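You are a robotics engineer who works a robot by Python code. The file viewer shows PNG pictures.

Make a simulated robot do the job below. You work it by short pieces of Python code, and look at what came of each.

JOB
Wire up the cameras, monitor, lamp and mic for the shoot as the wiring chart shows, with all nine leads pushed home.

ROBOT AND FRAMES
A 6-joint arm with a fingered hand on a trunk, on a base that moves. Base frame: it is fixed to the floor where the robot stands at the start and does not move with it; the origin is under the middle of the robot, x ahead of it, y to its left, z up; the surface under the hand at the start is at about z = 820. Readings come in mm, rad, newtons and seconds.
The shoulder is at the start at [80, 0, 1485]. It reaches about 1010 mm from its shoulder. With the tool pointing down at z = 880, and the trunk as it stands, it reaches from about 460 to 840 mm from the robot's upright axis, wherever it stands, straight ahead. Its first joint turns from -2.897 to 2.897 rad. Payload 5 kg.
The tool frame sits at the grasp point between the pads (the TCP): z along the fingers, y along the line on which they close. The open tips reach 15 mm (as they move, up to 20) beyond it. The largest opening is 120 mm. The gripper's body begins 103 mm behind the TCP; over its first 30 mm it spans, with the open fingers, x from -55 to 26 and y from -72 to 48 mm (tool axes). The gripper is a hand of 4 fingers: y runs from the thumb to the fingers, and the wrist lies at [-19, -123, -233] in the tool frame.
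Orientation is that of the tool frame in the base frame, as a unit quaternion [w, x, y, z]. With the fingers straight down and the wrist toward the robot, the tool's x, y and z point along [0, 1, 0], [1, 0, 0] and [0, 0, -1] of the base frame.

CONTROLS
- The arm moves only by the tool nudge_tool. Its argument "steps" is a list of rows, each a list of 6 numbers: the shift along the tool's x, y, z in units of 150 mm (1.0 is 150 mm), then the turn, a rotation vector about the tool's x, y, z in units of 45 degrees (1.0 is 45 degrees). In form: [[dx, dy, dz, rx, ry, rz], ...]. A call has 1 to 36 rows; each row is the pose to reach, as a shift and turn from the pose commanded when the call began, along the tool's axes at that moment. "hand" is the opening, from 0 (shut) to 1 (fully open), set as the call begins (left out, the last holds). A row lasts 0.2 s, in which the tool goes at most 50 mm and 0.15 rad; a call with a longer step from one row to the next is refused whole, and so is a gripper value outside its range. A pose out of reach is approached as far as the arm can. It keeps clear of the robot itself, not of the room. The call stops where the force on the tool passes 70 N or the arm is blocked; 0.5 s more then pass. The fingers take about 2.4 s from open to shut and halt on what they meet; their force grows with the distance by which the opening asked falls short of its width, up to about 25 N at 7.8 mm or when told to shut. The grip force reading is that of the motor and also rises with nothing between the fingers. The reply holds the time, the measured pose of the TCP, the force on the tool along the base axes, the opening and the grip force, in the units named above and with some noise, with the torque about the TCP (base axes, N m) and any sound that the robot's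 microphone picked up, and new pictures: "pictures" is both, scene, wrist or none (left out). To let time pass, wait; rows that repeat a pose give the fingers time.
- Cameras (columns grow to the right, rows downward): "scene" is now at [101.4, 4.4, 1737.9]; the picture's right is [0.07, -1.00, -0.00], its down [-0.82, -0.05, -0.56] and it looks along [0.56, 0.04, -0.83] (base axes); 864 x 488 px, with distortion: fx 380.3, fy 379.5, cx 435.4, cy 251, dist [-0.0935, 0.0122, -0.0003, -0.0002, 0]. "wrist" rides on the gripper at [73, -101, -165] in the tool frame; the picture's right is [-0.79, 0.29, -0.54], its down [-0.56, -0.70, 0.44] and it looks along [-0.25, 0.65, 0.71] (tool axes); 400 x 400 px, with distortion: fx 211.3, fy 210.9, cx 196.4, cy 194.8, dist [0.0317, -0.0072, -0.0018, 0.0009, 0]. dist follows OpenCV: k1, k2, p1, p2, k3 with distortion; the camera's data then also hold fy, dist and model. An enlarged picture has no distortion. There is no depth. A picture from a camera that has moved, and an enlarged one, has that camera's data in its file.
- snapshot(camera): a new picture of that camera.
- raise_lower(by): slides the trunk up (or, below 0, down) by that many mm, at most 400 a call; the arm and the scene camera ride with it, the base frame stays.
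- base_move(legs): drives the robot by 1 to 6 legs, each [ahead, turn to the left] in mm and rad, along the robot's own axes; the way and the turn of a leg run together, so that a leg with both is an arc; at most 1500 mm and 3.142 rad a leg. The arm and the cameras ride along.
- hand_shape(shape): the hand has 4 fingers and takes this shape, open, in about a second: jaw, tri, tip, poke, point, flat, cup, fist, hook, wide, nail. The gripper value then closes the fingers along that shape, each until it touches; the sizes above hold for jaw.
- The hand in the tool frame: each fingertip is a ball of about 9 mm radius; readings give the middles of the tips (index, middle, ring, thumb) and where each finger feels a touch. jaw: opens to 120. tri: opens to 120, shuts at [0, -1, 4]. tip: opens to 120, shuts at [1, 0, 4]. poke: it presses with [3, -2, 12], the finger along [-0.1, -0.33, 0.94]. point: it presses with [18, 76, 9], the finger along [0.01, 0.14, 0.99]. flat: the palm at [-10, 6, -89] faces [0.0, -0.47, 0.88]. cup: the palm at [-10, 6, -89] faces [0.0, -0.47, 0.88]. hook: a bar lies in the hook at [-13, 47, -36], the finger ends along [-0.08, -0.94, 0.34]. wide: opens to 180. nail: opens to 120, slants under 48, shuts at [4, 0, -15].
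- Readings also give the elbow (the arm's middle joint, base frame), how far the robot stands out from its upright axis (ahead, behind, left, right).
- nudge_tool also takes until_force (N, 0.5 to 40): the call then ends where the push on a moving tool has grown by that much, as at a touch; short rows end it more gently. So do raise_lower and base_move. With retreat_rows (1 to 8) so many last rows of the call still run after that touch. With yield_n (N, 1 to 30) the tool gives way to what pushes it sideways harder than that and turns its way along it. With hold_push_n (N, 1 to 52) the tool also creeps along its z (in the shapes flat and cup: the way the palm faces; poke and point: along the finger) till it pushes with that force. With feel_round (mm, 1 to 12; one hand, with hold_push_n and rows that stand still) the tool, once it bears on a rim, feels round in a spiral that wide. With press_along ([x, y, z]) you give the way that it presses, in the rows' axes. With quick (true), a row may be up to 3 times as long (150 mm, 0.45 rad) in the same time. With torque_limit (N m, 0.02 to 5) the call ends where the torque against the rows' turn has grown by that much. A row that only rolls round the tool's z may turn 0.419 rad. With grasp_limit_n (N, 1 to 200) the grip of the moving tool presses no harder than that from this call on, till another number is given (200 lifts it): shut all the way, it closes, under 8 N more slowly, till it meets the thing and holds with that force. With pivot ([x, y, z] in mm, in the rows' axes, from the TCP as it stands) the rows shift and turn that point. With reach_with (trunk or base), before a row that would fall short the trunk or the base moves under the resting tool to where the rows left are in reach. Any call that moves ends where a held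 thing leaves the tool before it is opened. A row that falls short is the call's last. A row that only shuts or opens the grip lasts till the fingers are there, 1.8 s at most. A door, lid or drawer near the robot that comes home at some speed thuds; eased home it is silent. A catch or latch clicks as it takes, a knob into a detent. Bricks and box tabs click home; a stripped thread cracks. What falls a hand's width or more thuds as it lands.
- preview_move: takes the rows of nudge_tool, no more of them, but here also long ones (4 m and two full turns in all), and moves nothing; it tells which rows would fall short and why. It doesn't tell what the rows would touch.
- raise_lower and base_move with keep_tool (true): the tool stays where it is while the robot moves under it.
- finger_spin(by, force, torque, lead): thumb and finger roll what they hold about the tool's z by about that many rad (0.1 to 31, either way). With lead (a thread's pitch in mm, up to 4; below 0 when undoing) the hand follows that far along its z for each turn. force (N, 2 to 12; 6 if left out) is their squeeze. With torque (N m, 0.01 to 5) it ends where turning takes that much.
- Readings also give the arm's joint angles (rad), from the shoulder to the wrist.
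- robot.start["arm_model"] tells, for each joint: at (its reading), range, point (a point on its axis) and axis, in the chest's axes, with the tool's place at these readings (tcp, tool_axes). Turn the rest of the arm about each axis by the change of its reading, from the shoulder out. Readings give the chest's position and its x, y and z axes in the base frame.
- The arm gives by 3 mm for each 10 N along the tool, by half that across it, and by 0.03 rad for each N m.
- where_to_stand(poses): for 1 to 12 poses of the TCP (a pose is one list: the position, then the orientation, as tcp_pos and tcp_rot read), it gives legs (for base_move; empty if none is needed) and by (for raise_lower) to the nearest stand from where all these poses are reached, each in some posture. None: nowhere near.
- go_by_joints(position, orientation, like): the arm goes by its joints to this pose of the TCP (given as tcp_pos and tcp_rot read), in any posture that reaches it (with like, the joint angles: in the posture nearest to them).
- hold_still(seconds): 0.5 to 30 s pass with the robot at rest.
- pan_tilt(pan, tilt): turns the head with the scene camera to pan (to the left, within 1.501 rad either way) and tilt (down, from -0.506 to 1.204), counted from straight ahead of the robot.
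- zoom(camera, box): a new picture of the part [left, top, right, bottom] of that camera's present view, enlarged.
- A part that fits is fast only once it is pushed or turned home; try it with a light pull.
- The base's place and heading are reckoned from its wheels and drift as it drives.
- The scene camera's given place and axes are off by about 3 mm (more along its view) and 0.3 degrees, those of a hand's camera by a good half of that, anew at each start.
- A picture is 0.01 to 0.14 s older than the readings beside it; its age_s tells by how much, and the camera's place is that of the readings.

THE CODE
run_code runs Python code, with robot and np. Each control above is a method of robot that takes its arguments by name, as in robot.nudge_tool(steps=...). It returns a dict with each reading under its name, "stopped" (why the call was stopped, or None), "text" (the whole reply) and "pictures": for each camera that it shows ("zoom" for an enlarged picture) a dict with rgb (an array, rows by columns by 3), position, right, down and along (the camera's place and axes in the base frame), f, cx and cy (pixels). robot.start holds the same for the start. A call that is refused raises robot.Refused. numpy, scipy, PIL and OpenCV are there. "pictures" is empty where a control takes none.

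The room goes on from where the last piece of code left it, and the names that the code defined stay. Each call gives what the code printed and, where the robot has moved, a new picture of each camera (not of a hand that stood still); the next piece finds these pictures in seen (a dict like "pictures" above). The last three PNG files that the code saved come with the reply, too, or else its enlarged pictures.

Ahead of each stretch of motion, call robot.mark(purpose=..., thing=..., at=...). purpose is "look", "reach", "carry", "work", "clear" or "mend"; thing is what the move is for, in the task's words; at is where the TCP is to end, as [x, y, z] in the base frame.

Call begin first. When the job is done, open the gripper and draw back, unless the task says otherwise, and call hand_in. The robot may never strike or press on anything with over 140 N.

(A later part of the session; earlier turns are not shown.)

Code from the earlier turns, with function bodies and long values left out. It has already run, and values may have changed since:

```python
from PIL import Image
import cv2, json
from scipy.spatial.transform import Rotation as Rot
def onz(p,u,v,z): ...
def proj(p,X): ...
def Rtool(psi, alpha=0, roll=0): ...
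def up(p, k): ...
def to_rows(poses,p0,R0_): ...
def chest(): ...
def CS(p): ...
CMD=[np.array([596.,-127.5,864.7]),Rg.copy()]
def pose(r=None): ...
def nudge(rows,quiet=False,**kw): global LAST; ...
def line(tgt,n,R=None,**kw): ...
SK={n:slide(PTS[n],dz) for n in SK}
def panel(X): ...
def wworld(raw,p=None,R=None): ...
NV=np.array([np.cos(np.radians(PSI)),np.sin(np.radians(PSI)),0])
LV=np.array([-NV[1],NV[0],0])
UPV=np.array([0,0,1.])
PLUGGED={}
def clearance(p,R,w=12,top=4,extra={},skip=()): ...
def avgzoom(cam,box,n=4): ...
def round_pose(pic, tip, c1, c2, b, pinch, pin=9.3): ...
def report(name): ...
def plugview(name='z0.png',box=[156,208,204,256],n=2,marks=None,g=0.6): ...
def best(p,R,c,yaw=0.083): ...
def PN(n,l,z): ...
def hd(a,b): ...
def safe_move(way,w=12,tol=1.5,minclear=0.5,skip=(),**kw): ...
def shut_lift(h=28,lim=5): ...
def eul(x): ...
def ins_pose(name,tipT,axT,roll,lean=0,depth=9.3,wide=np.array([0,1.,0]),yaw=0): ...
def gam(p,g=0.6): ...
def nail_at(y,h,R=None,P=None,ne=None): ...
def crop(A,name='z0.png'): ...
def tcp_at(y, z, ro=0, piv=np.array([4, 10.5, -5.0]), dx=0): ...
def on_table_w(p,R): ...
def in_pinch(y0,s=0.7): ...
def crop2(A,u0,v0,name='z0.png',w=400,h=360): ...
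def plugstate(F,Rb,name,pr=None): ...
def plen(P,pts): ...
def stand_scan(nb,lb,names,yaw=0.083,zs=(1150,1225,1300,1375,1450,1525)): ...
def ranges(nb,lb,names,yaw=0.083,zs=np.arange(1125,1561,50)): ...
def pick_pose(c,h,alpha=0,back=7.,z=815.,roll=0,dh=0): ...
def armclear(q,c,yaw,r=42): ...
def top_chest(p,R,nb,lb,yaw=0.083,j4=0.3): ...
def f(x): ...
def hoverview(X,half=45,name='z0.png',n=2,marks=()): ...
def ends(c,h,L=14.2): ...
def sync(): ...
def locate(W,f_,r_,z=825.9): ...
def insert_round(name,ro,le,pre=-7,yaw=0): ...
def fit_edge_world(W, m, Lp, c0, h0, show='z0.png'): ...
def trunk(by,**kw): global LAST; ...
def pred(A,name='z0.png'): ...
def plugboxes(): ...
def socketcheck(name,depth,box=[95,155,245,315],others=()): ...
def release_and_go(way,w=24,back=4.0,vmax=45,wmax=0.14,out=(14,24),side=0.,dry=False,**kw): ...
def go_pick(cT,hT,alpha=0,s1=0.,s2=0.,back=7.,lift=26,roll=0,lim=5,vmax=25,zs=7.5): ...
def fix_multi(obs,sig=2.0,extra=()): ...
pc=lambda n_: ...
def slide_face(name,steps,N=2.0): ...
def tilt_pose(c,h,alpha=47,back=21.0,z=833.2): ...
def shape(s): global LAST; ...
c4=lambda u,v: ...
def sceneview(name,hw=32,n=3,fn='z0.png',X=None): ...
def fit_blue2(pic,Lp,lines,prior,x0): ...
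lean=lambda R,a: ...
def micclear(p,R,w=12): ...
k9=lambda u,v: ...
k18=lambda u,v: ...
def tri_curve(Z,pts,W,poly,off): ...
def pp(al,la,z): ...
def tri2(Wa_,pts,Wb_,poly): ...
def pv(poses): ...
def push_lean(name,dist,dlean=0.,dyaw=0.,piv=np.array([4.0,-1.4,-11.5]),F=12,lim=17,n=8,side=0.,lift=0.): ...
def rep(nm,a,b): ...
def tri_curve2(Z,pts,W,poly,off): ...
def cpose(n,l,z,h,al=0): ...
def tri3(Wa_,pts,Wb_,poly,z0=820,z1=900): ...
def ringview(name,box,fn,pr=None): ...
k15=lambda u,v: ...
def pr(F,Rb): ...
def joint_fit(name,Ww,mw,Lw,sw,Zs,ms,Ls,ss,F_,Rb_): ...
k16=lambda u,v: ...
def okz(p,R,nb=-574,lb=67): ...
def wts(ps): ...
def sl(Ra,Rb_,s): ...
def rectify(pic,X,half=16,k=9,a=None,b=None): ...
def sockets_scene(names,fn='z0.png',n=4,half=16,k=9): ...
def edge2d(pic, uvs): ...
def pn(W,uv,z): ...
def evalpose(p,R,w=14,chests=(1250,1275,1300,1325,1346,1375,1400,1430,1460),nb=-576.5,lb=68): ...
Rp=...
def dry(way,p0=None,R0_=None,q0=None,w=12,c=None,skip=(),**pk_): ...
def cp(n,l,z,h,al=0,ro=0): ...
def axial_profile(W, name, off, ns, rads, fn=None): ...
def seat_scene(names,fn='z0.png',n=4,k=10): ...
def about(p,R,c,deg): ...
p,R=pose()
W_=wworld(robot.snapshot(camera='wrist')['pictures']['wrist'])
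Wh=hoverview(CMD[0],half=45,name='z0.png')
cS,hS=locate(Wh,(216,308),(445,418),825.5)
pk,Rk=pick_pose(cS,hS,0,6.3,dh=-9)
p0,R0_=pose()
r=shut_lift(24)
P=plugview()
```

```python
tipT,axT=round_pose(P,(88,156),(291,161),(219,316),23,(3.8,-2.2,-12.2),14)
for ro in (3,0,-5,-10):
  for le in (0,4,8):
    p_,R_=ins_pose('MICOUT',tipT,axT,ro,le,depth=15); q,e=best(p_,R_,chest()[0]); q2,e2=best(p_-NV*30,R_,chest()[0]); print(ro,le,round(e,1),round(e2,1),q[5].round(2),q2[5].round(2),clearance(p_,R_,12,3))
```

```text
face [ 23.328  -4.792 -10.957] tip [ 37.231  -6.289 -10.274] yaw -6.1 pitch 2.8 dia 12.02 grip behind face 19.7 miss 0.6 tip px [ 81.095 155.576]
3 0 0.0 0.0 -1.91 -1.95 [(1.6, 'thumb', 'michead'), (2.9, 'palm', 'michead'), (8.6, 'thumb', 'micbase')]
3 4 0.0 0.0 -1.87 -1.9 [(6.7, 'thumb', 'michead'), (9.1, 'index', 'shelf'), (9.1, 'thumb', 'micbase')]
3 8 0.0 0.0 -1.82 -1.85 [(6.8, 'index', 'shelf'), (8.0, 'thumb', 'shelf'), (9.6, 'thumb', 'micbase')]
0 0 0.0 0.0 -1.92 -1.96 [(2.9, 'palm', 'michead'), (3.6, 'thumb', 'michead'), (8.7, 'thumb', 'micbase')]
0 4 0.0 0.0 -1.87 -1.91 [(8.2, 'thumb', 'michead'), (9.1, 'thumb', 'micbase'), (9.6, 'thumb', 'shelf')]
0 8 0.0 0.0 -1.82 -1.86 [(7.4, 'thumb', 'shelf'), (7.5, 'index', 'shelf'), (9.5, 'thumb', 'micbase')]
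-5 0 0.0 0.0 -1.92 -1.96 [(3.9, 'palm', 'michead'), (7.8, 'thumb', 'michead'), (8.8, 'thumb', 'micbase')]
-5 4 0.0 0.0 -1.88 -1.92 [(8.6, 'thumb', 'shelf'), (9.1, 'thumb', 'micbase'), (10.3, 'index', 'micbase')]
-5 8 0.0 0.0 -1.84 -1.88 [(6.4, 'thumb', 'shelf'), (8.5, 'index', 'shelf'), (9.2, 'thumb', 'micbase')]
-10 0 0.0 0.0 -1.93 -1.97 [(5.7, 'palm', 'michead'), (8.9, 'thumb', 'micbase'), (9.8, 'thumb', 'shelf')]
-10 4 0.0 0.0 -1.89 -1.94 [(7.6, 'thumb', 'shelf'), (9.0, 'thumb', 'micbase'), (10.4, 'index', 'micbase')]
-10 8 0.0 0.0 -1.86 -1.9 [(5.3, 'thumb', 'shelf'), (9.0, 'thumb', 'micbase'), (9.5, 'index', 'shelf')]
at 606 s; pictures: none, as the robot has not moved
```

```python
pI,RI=ins_pose('MICOUT',tipT,axT,-5,4,depth=-13)
way=[(PN(-42,250,880),Rtool(130,0,0)),(PN(-62,215,915),Rtool(65,5,-4)),(PN(-58,150,922),Rtool(15,9,-5)),(pI-NV*12+UPV*3+LV*3,lean(RI,2)),(pI,RI)]
q=dry(way,vmax=28,wmax=0.135,skip=['table'])
robot.mark(purpose='carry',thing='green lead plug to MIC OUT',at=[float(v) for v in pI])
r=safe_move(way,vmax=28,wmax=0.135,hand=0,grasp_limit_n=12,skip=['table'],minclear=4); sync()
P=plugview(box=[156,210,196,250],n=4,marks=[tipT,tipT-axT*14])
Wb=ringview(['BCMIC','MICOUT'],[125,150,225,250],'z1.png')
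Zs=sceneview('MICOUT',hw=30,n=3,fn='z2.png')
```

```text
23 rows; err 0.0 q [-0.58 -0.11  1.43 -0.77 -1.92 -1.  ] [-0.14  0.25  1.88  0.53 -1.07  1.98] (21.0, 'flange', 'michead') (45, 'michead')
ik err 0.0 q end [-0.42  0.25  1.45 -0.72 -1.92  1.96] clear (21.0, 'flange', 'michead')
t 610.9 p [731.3 108.9 906.9] F [0.1, -0.4, -0.2] T [0.03, 0.01, -0.01] w 3.2 ff 12.4 stop None
   tips [4.9, 9.0, -13.8] [3.3, -14.5, -16.3] q [-0.424, 0.253, 0.0, 1.44, -0.731, -1.918, 1.965]
   > touch: [[4.3, 2.7, -12.5], -, -, [4.4, -8.6, -13.6]]
   > joints allow a turn about the tool's z of: [0.175, -3.84]
   cmd [730.317 108.367 909.242] fk [730.911 108.453 909.036] dR [-0.552 -0.051  0.254]
sync preview [730.3 108.6 907.8] meas [731.1 108.7 908. ] dR [-0.05 -0.02  0.1 ]
BCMIC px/mm n,l,z [array([-6.4, -3.2]), array([-1.2,  4.8]), array([ 3.2, -4.5])]
MICOUT px/mm n,l,z [array([-8.1, -3.5]), array([-1.9,  7.3]), array([ 3.6, -4.3])]
socket px [649.4 364.5] px/mm n,l,z [array([ 0.59, -6.58]), array([-7.66, -0.44]), array([-0.11, -3.97])]
at 611 s; pictures: scene, wrist, z0.png, z1.png, z2.png
```

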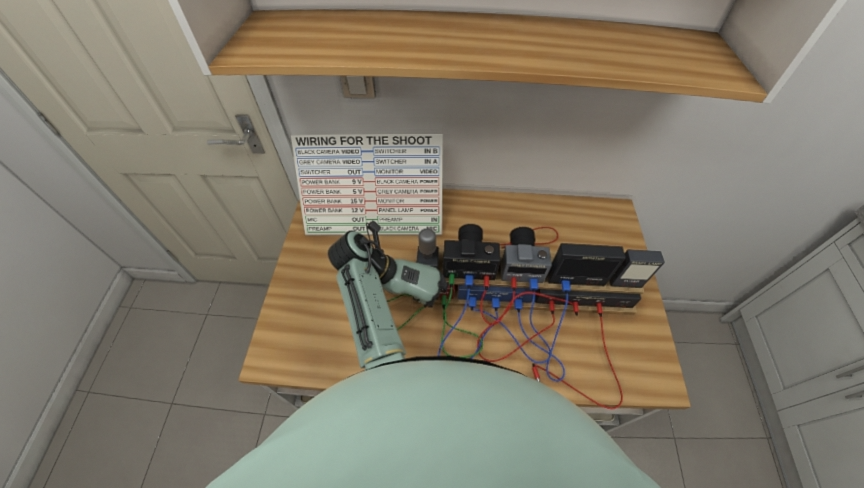

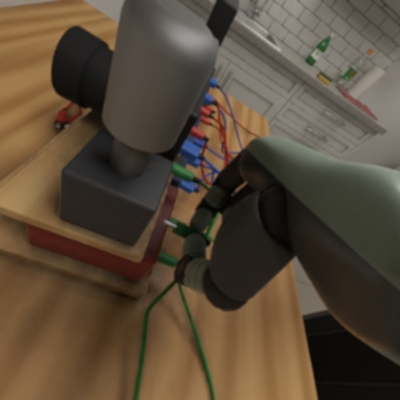

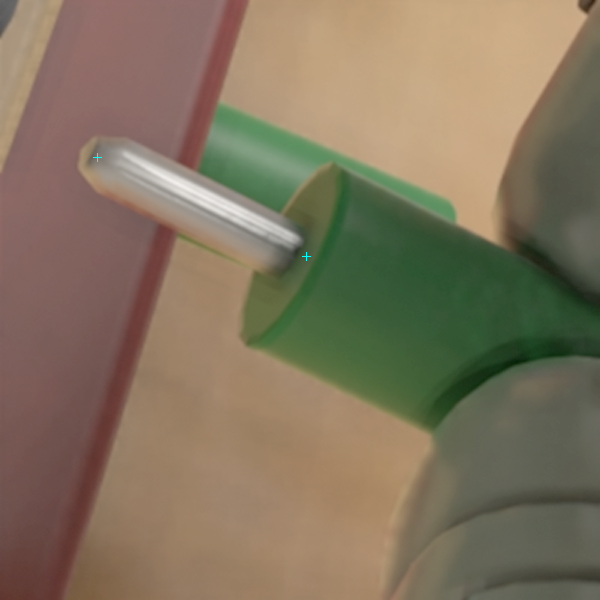

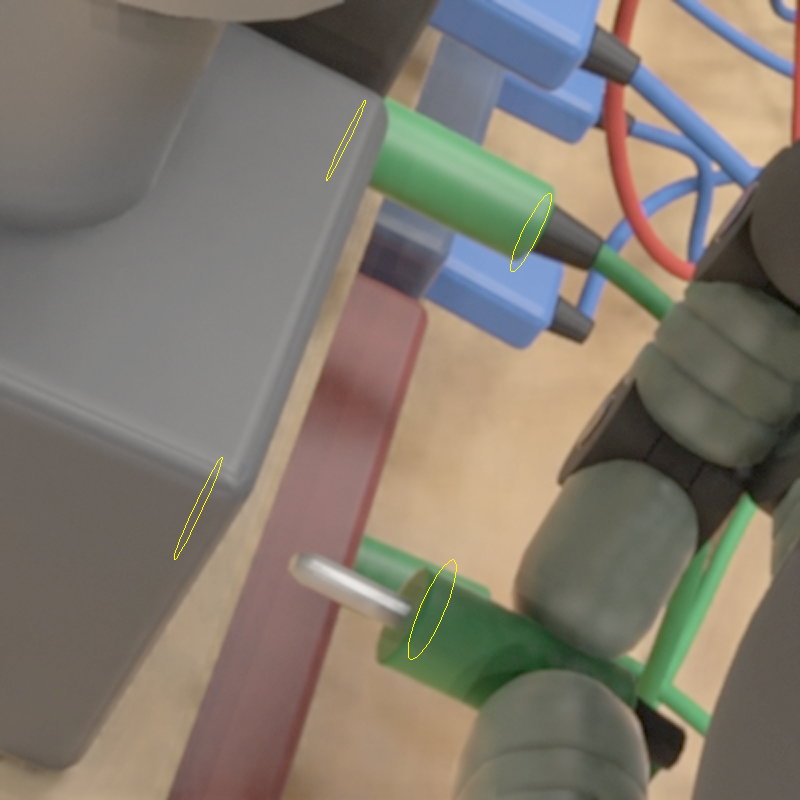

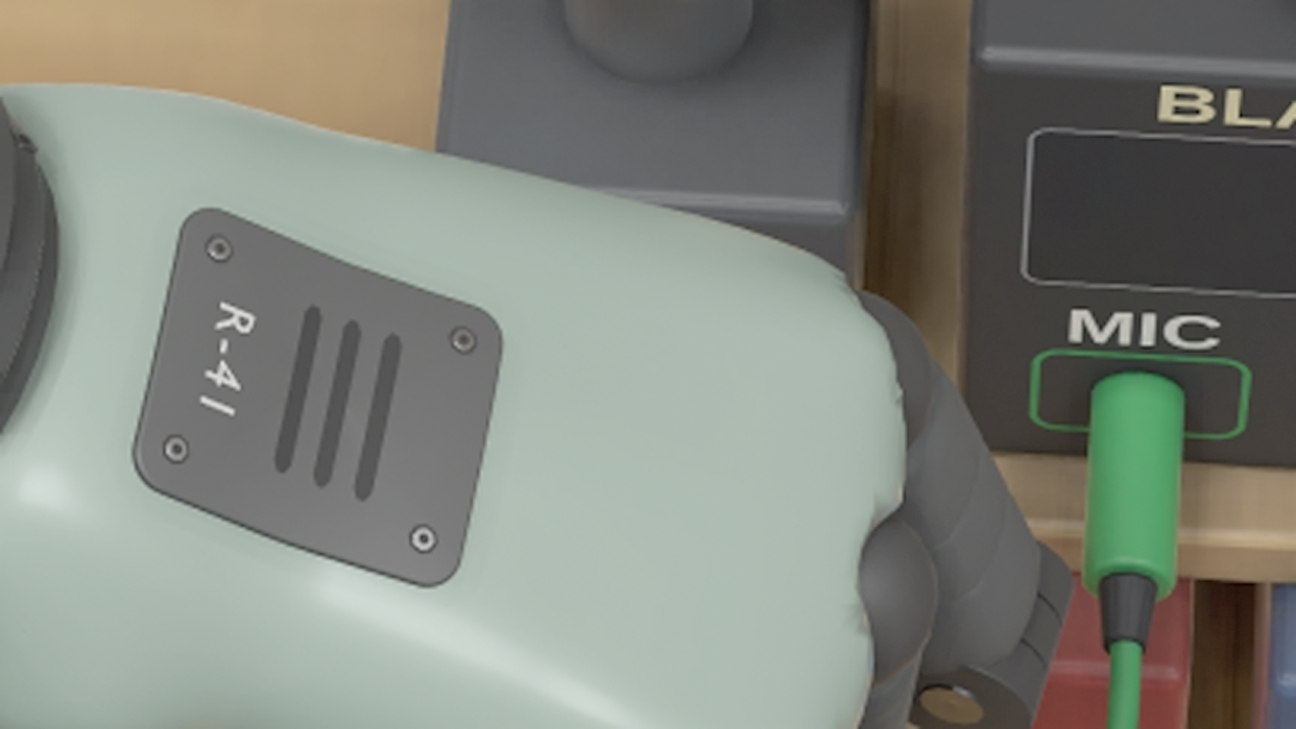

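```python
tipT,axT=round_pose(P,(85,155),(337,163),(246,345),26,(3.9,-2.4,-11.8),14)
OFF=-LV*1.05+UPV*1.2
pI,RI=ins_pose('MICOUT',tipT,axT,-5,3.5,depth=-3); print(np.degrees(Rot.from_matrix(RI@CMD[1].T).as_rotvec()).round(1),clearance(pI+NV*19,RI,12,3))
robot.mark(purpose='work',thing='green lead plug into MIC OUT',at=[float(v) for v in pI+NV*17])
r=line(pI+OFF,4,RI,quiet=True); report('MICOUT'); print(r['touch'],r['fingertips'][0],r['fingertips'][3])
def aimview(ref,name,fn='z1.png',half=52,n=4,ax=(5,-42)):
    full=robot.snapshot(camera='wrist')['pictures']['wrist']; W0=wworld(full); ims=[]
    for nm in list(ref)+[name]:
        u,v=proj(W0,SK[nm]-NV*16); h=24
        W=wworld(avgzoom('wrist',[u-h,v-h,u+h,v+h],n)); ims.append(axial_profile(W,nm,np.zeros(3),np.arange(ax[0],ax[1],-0.05),np.arange(-9,9,0.05)))
        d=SK[nm]-np.array(W['position']); a=np.cross(NV,d); a/=np.linalg.norm(a); print(nm,'down in picture = (l,z)',np.round([a@LV,a[2]],2))
    im=(255*(np.vstack(ims)/255.)**0.5).astype(np.uint8).copy()
    for k in range(len(ims)):
        for x in range(0,im.shape[1],12): cv2.line(im,(x,180+360*k),(x+3,180+360*k),(255,255,0),1)
    cv2.line(im,(100,0),(100,im.shape[0]),(255,255,0),1)
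    Image.fromarray(im).save(fn)
aimview(['BCMIC'],'MICOUT')
```

```text
face [ 24.047  -4.85  -10.418] tip [37.964 -6.177 -9.676] yaw -5.4 pitch 3.0 dia 11.94 grip behind face 20.3 miss 0.6 tip px [ 83.289 152.526]
[0.4 0.4 0.5] [(9.2, 'thumb', 'micbase'), (9.2, 'thumb', 'shelf'), (9.9, 'index', 'micbase')]
   tip rel socket: meas [-2.2 -1.4  0.9] cmd [-3.  -1.   1.2] F panel [ 0.8 -0.5 -0.8]
[[4.8, 3.3, -12.5], None, None, [4.5, -8.1, -13.7]] [4.9, 9.0, -13.8] [3.3, -14.5, -16.3]
BCMIC down in picture = (l,z) [ 0.67 -0.74]
MICOUT down in picture = (l,z) [ 0.82 -0.57]
at 612 s; pictures: scene, wrist, z1.png
```

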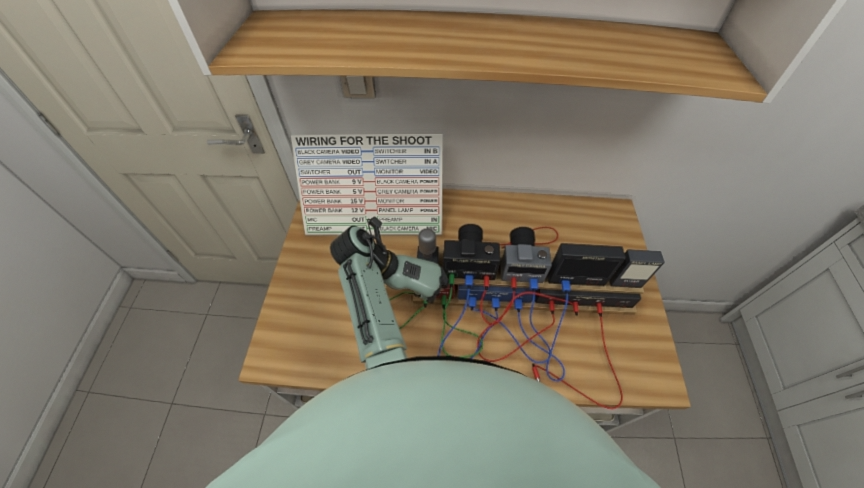

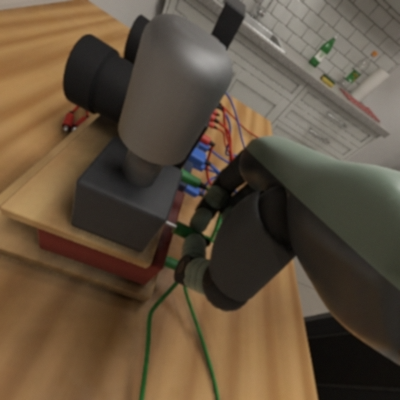

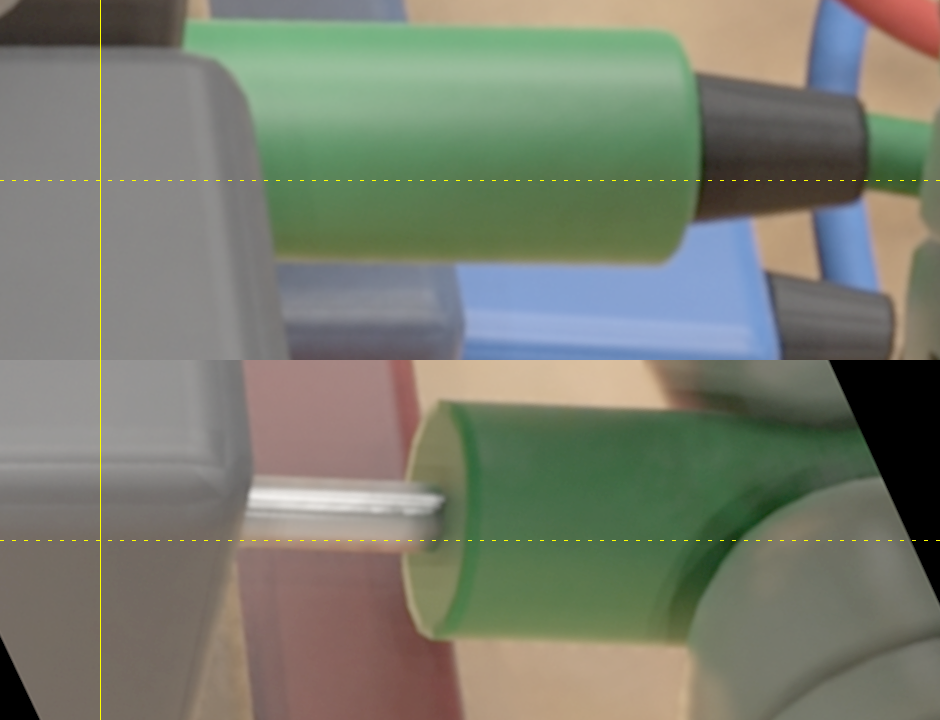

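```python
p0,R0_=pose(); sh=-LV*0.4+UPV*0.3
r=nudge(to_rows([(p0+sh+NV*d_,R0_) for d_ in (0.5,2,3.5,5,6.5,8,9.5)],p0,R0_),until_force=2.2,quiet=True); CMD[1]=R0_; print(r['stopped'],r['touch'],r['fingertips'][0],r['fingertips'][3]); report('MICOUT')
P=plugview(box=[156,210,196,250],n=3,marks=[tipT,tipT-axT*14])
```

```text
stopped in row 7: the force on the tool changed by as much as was asked; the commanded pose now lies on the row's line, as far along as the tool got [[3.4, 2.6, -11.8], None, None, [4.1, -7.6, -14.1]] [4.9, 9.0, -13.8] [3.8, -16.2, -16.6]
   tip rel socket: meas [ 3.8 -1.5  1.4] cmd [ 3.7 -1.5  1.5] F panel [0.2 0.4 0.1]
at 614 s; pictures: scene, wrist, z0.png
```

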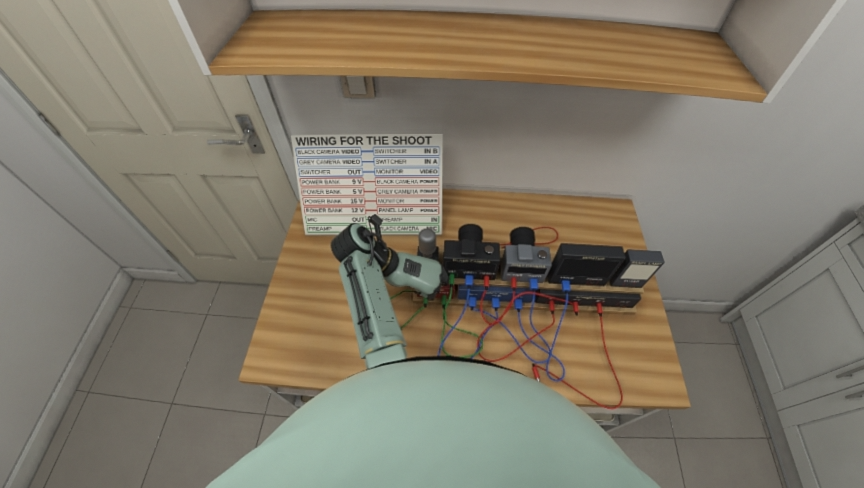

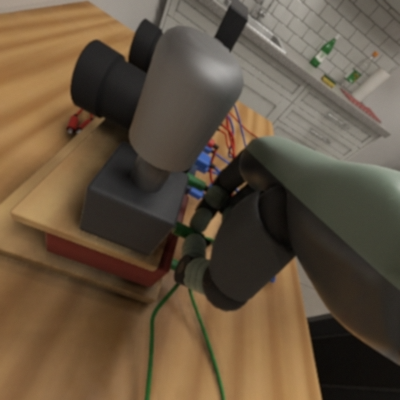

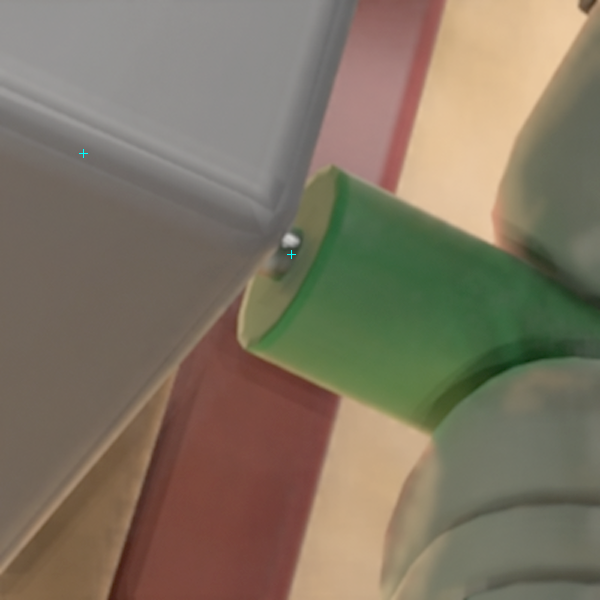

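```python
r=push_lean('MICOUT',18,0,side=0.9,lift=0.6,lim=25,F=14.5,n=10)
P=plugview(box=[156,205,206,255],n=2)
```

```text
push: stop None | heard ['heard: snap'] w 1.7 ff 24.6 touch [[4.1, 3.6, -11.2], None, None, [2.6, -7.1, -11.7]] T [0.04, -0.15, 0.04] [6.0, 9.6, -14.3] [0.7, -13.5, -17.0]
   tip rel socket: meas [16.5 -0.5  2. ] cmd [21.7 -0.6  2.1] F panel [-10.1  -0.3   3.2]
at 616 s; pictures: scene, wrist, z0.png
```

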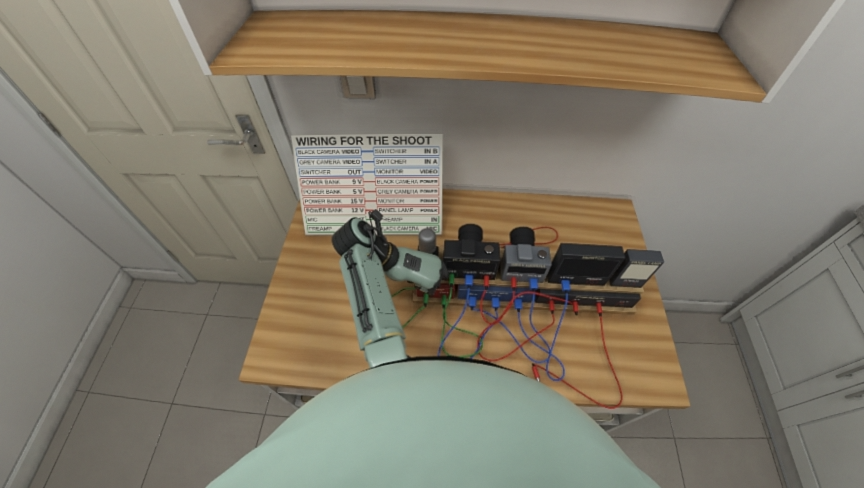

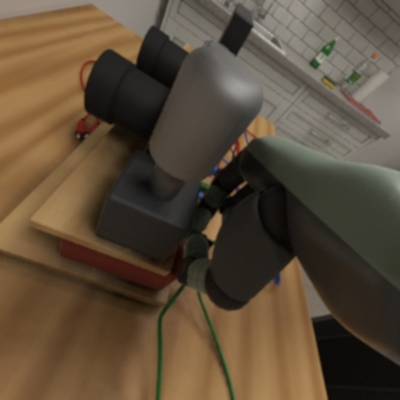

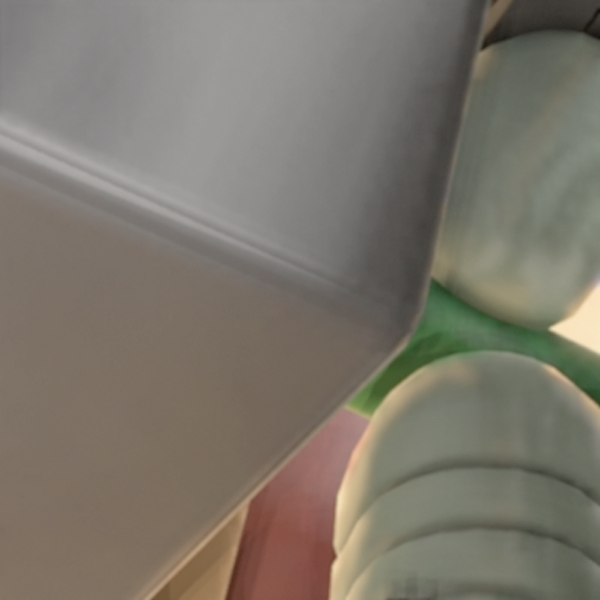

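```python
r=line(CMD[0]+NV*2.2+LV*0.3,2,quiet=True); report('MICOUT'); print([l for l in r['text'].split('\n') if 'heard' in l])
PLUGGED['MICOUT']='green'
Zr=CS(avgzoom('scene',[480,215,580,271],4)); Image.fromarray(cv2.resize(gam(Zr,0.6),None,fx=1.5,fy=1.5,interpolation=cv2.INTER_CUBIC)).save('z0.png')
Wr=wworld(up(avgzoom('wrist',[55,55,145,145],4),2)); Image.fromarray(gam(Wr,0.6)).save('z1.png')
```

```text
tip rel socket: meas [15.9 -0.4  1.6] cmd [23.9 -0.3  2.1] F panel [-15.9  -0.3   3. ]
[]
at 617 s; pictures: scene, wrist, z0.png, z1.png
```

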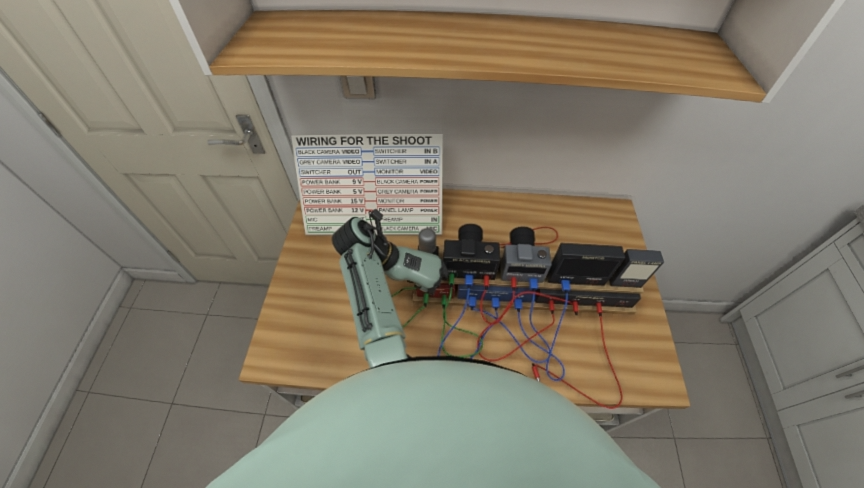

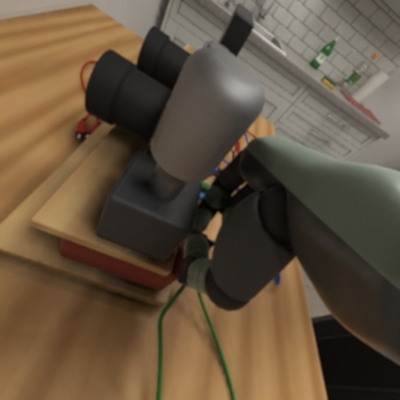

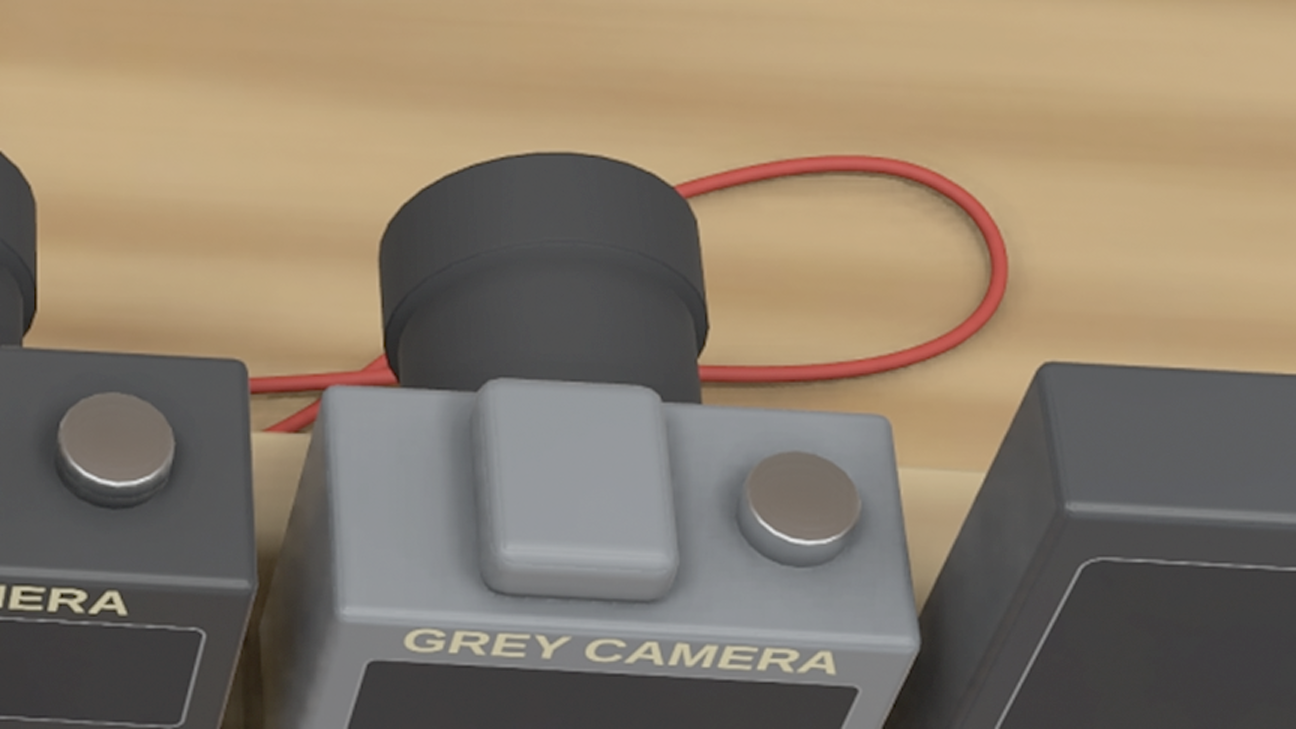

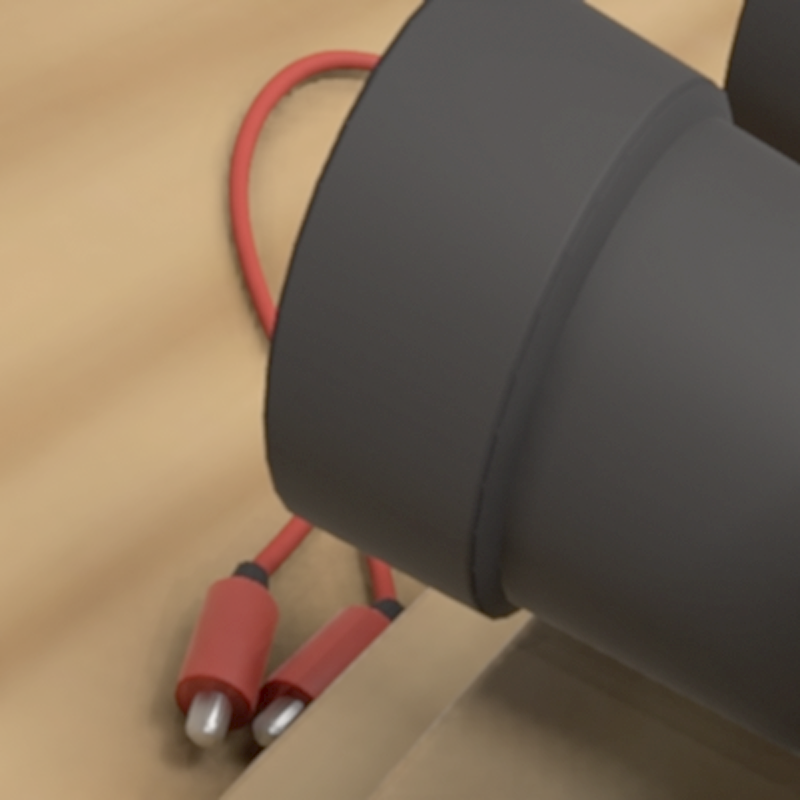

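```python
print([pn(Zr,k15(*uv),822) for uv in [(700,187),(780,167),(850,162),(930,177),(985,220),(1000,275),(960,335),(880,365),(780,373)]])
res=[]
for i in (1,2,3,4,5,6):
    h0=hd(Rp[i-1],Rp[i+1]); rr=[]
    for dh in (-50,-40,-30):
      for al,ro in [(0,0),(-5,0),(-5,3),(-9,0),(-9,3),(0,4)]:
        p,R=pick_pose(Rp[i],h0+dh,al,0,roll=ro); cl=min((d+(9 if a=='flange' else 0),a,b) for d,a,b in clearance(p,R,20,3,skip=['table']))
        if cl[0]<0: continue
        cl,o=evalpose(p,R,w=20,chests=(1275,1300,1325,1350,1375,1400))
        if o: rr.append((min(cl[0],o[1][0]+6),dh,al,ro,cl,o))
    for x in sorted(rr,key=lambda x:-x[0])[:2]: print(i,panel(Rp[i]).round(),round(h0),x)
```

```text
[array([ 269.3, -193.9,  822. ]), array([ 276.9, -214.1,  822. ]), array([ 279.6, -231.5,  822. ]), array([ 276.2, -250.6,  822. ]), array([ 263.7, -262.6,  822. ]), array([ 247. , -264.2,  822. ]), array([ 228.2, -252.5,  822. ]), array([ 218. , -232.4,  822. ]), array([ 214. , -208.3,  822. ])]
3 [ 252. -166.  822.] 129 (3.3, -40, 0, 4, (3.3, 'cam', 'GClens'), (1350, (11, 'MON')))
3 [ 252. -166.  822.] 129 (2.7, -50, -9, 3, (2.7, 'flange', 'GClens'), (1375, (25, 'GChump')))
4 [ 261. -180.  822.] 123 (16.5, -40, 0, 4, (16.5, 'cam', 'GClens'), (1325, (11, 'MON')))
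4 [ 261. -180.  822.] 123 (13.4, -50, -9, 3, (13.4, 'flange', 'GClens'), (1350, (29, 'GChump')))
5 [ 268. -195.  822.] 117 (23.3, -50, -9, 3, (23.3, 'flange', 'GClens'), (1300, (21, 'GChump')))
5 [ 268. -195.  822.] 117 (21.7, -50, 0, 4, (21.7, 'flange', 'GClens'), (1325, (28, 'MON')))
6 [ 274. -212.  822.] 108 (26.3, -50, -5, 3, (26.3, 'flange', 'GClens'), (1275, (22, 'GChump')))
6 [ 274. -212.  822.] 108 (25.0, -40, -9, 3, (25.0, 'flange', 'GClens'), (1275, (20, 'GChump')))
at 617 s; pictures: none, as the robot has not moved
```

```python
XR=PN(272.5,-204,822); hR=78
pkR,RkR=pick_pose(XR,hR,-5,0,roll=2.5); print(panel(pkR))
for cz_ in (1280,1295,1310): print(cz_,evalpose(pkR,RkR,w=20,chests=(cz_,)),best(pkR,RkR,PN(-576.5,68,cz_))[0].round(2))
T1=PN(222,-178,1100); R1=Rtool(hR,-3,0)
way=[(PN(-55,112,1000),Rtool(15,12,-5)),(PN(-35,60,1100),Rtool(40,14,-12)),(PN(90,-60,1112),Rtool(68,3,-8)),(T1,R1)]
release_and_go(way,w=20,back=8,side=0,dry=True)
c_=PN(-576.5,68,1295); q0,e=best(T1-UPV*210,R1,c_); print(e,clearance(T1-UPV*210,R1,20,3),armclear(q0,c_,0.083),clearance(T1,R1,20,2))
q=dry([(pkR+UPV*42,RkR)],T1-UPV*210,R1,q0,w=20,c=c_,skip=['table'])
```

```text
[ 271.391 -208.823  815.344]
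1280 ((22.0, 'flange', 'GClens'), (1280, (13, 'MON'))) [ 0.35  1.    0.    0.56 -0.04 -0.96 -0.08]
1295 ((22.0, 'flange', 'GClens'), (1295, (15, 'MON'))) [ 0.35  1.02  0.    0.48 -0.05 -0.9  -0.07]
1310 ((22.0, 'flange', 'GClens'), (1310, (20, 'MON'))) [ 0.35  1.06  0.    0.36 -0.05 -0.81 -0.07]
rows 20 ik err 0.0 qmin [-0.44  0.    1.2  -0.82 -1.95 -0.07] qmax [ 0.35  0.77  2.27 -0.01 -1.32  1.94] clear [(30.0, 'thumb', 'relief MICOUT'), (30.1, 'flange', 'wallshelf')]
3.070296695146605e-13 [(13.8, 'thumb', 'GClens'), (31.4, 'flange', 'GClens'), (36.0, 'palm', 'GClens')] (45, 'GChump') [(30.1, 'flange', 'wallshelf'), (87.4, 'cam', 'wallshelf')]
3 rows; err 0.0 q [ 0.35  0.81  0.67 -0.04 -1.26 -0.08] [ 0.35  0.99  1.08 -0.02 -1.05 -0.08] (26.0, 'flange', 'GClens') (34, 'MON')
at 617 s; pictures: none, as the robot has not moved
```

```python
T1=PN(228,-182,1102); way[-1]=(T1,R1)
print(clearance(T1-UPV*205,R1,20,2),clearance(T1,R1,20,2))
robot.mark(purpose='clear',thing='green lead at MIC OUT',at=[float(v) for v in way[1][0]])
r=release_and_go(way,w=20,back=9,side=0)
SE3=seat_scene(['PREIN','PREOUT','MICOUT','BCMIC'],'z0.png')
robot.mark(purpose='reach',thing='red lead behind the stand, by its cord',at=[float(v) for v in pkR])
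trunk(1300-chest()[0][2]); sync()
Wh=hoverview(PN(262,-190,822),half=85,name='z1.png',marks=[XR])
```

```text
[(20.5, 'thumb', 'GClens'), (39.0, 'flange', 'GClens')] [(23.8, 'flange', 'wallshelf'), (82.9, 'cam', 'wallshelf')]
rows 20 ik err 0.0 qmin [-0.44  0.    1.16 -0.82 -1.95 -0.07] qmax [ 0.35  0.79  2.28 -0.01 -1.3   1.94] clear [(23.8, 'flange', 'wallshelf'), (30.2, 'thumb', 'relief MICOUT')]
t 621.5 p [1006.1 -173.5 1100.4] F [-1.1, -0.6, 0.1] T [0.06, 0.01, 0.03] w 21.4 ff 0.1 stop None
   tips [4.6, 20.0, -14.9] [2.8, -20.7, -16.7] q [0.358, 0.777, 0.0, 1.178, -0.002, -1.307, -0.075]
   > joints allow a turn about the tool's z of: [1.222, -0.873]
   cmd [1006.991 -171.093 1102.   ] fk [1003.994 -173.349 1100.816] dR [ 0.389 -0.035 -0.18 ]
sync preview [1006.8 -172.5 1100.4] meas [1005.  -173.4 1100.6] dR [0.11 0.08 0.06]
trunk [184.9, 10.4, 1301.1] stop None cmd [1005.9 -173.   894.7] meas [1006.8 -172.6  896.5] F [-1.1, 0.7, -0.3]
sync preview [1006.9 -173.   894.9] meas [1006.8 -172.6  896.5] dR [-0.07 -0.01 -0.03]
mark [445.6 381.3]
at 625 s; pictures: scene, wrist, z0.png, z1.png
```

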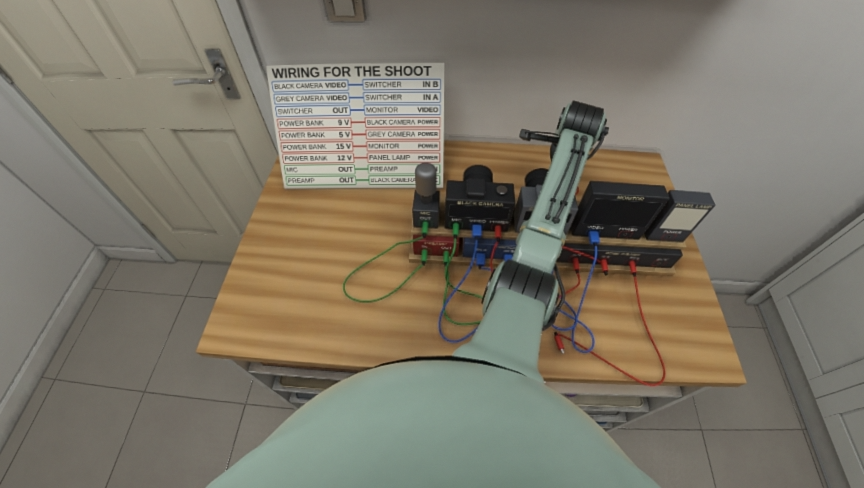

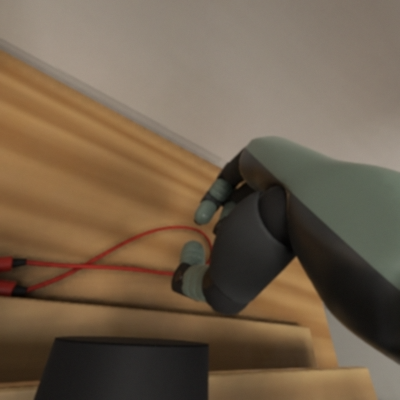

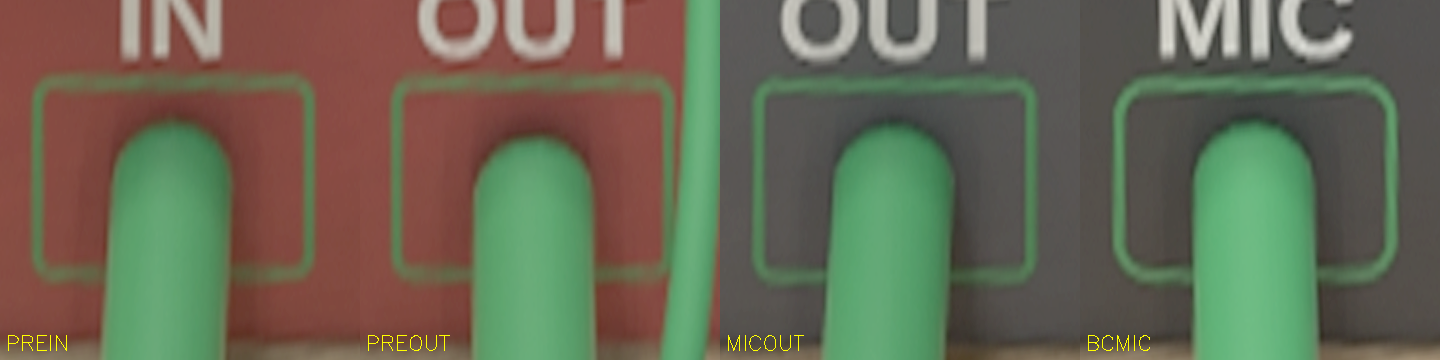

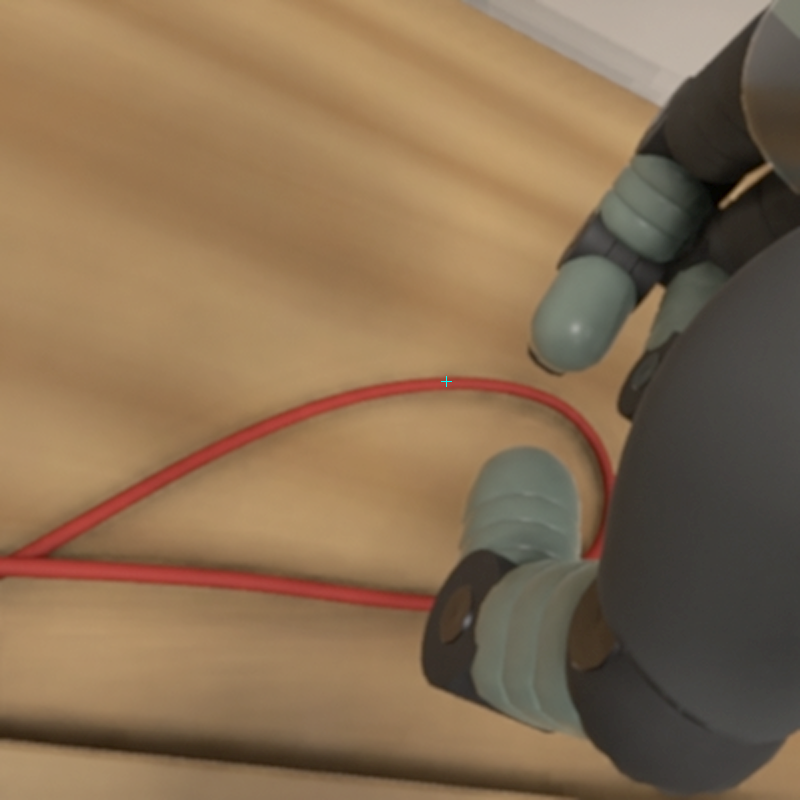

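```python
XR=onz(Wh,446,383,822); pkR,RkR=pick_pose(XR,hR,-4,0,roll=1.5); print(evalpose(pkR,RkR,w=20,chests=(1300,)))
r=safe_move([(pkR+UPV*36-NV*4,RkR),(pkR+UPV*6,RkR)],w=20,vmax=24,blend=10.,skip=['table'],hand=18/120,quiet=True); print(r['contact_force'],r['stopped'])
p0,R0_=pose()
r=nudge(to_rows([(pkR+UPV*(3.5-1.5*k),RkR) for k in range(7)],p0,R0_),until_force=4,quiet=True); CMD[1]=RkR; CMD[0][:2]=pkR[:2]
print('down z',CMD[0][2].round(1),r['contact_force'],r.get('touch'),(r['stopped'] or '')[:20])
Wh=hoverview(CMD[0],half=35,name='z0.png')
```

```text
((19.9, 'flange', 'GClens'), (1300, (11, 'MON')))
ik err 0.0 q end [ 0.36  0.99  0.55 -0.02 -0.91 -0.08] clear (16.7, 'flange', 'GClens')
[0.8, -0.7, -0.6] None
down z 815.4 [0.0, 1.7, 1.5] [[9.2, 12.9, -5.8], None, None, None] stopped in row 7: th
at 628 s; pictures: scene, wrist, z0.png
```

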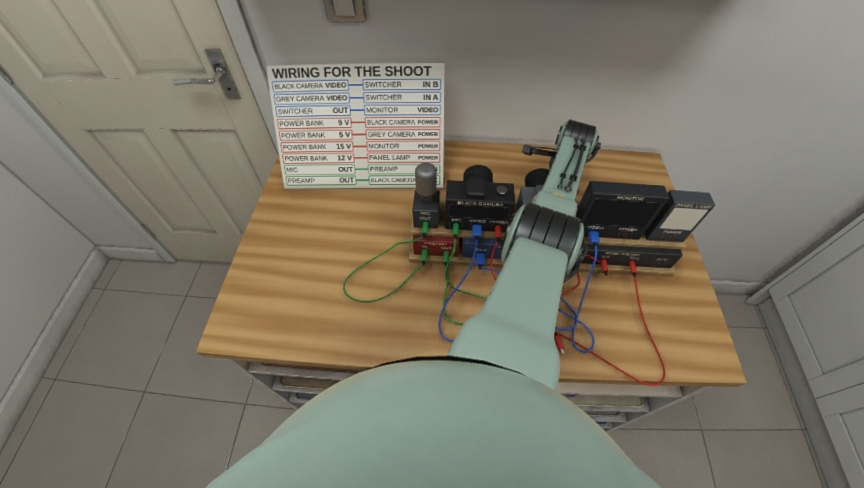

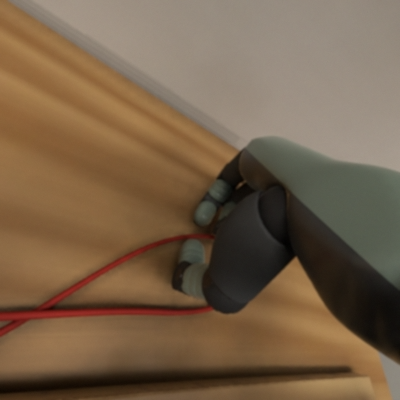

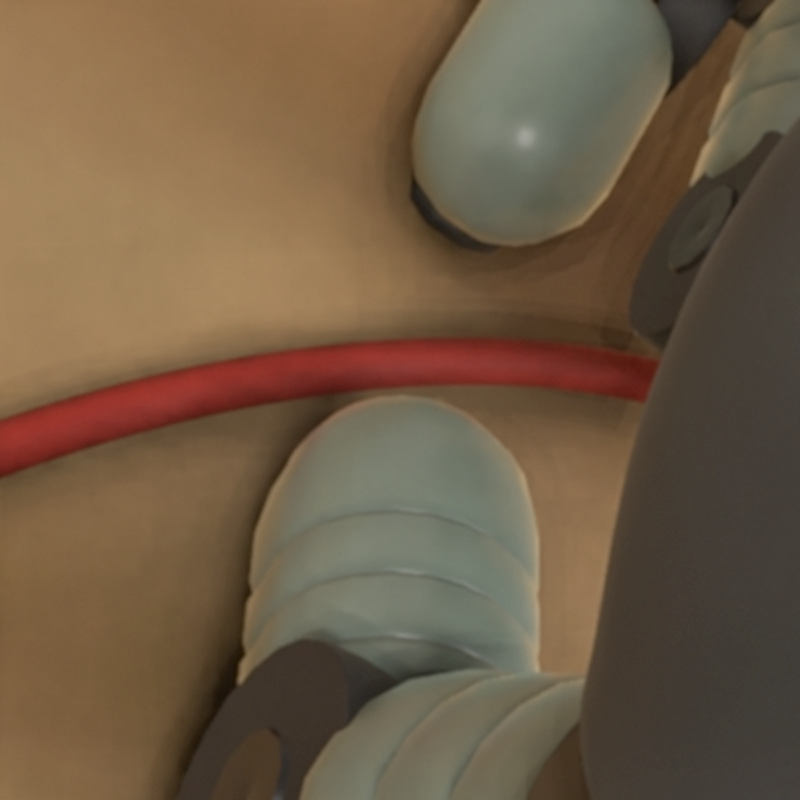

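```python
R=CMD[1].copy()
r=nudge([[0,0,0,0,0,0]]*2,hand=0,grasp_limit_n=7,hold_push_n=5,quiet=True); CMD[1]=R
print('shut: w',r['width'],'ff',r['finger_force'],'touch',r.get('touch'),'z',CMD[0][2].round(1),r['contact_force'],r['fingertips'][0],r['fingertips'][3])
Wh=hoverview(CMD[0],half=35,name='z0.png')
r=line(CMD[0]+UPV*22,3,quiet=True); print(r['width'],r['finger_force'],r.get('touch'),r['fingertips'][0],r['fingertips'][3],r['stopped'])
Wh2=hoverview(CMD[0],half=70,name='z1.png',marks=[XR])
```

```text
shut: w 0.0 ff 6.7 touch [[8.7, 7.7, -5.9], None, None, None] z 816.3 [0.9, -0.6, 4.6] [6.4, 6.3, -13.8] [4.1, -10.1, -15.7]
0.0 6.9 None [6.4, 6.3, -13.8] [4.1, -10.1, -15.7] None
mark [330.2 413.3]
at 631 s; pictures: scene, wrist, z0.png, z1.png
```

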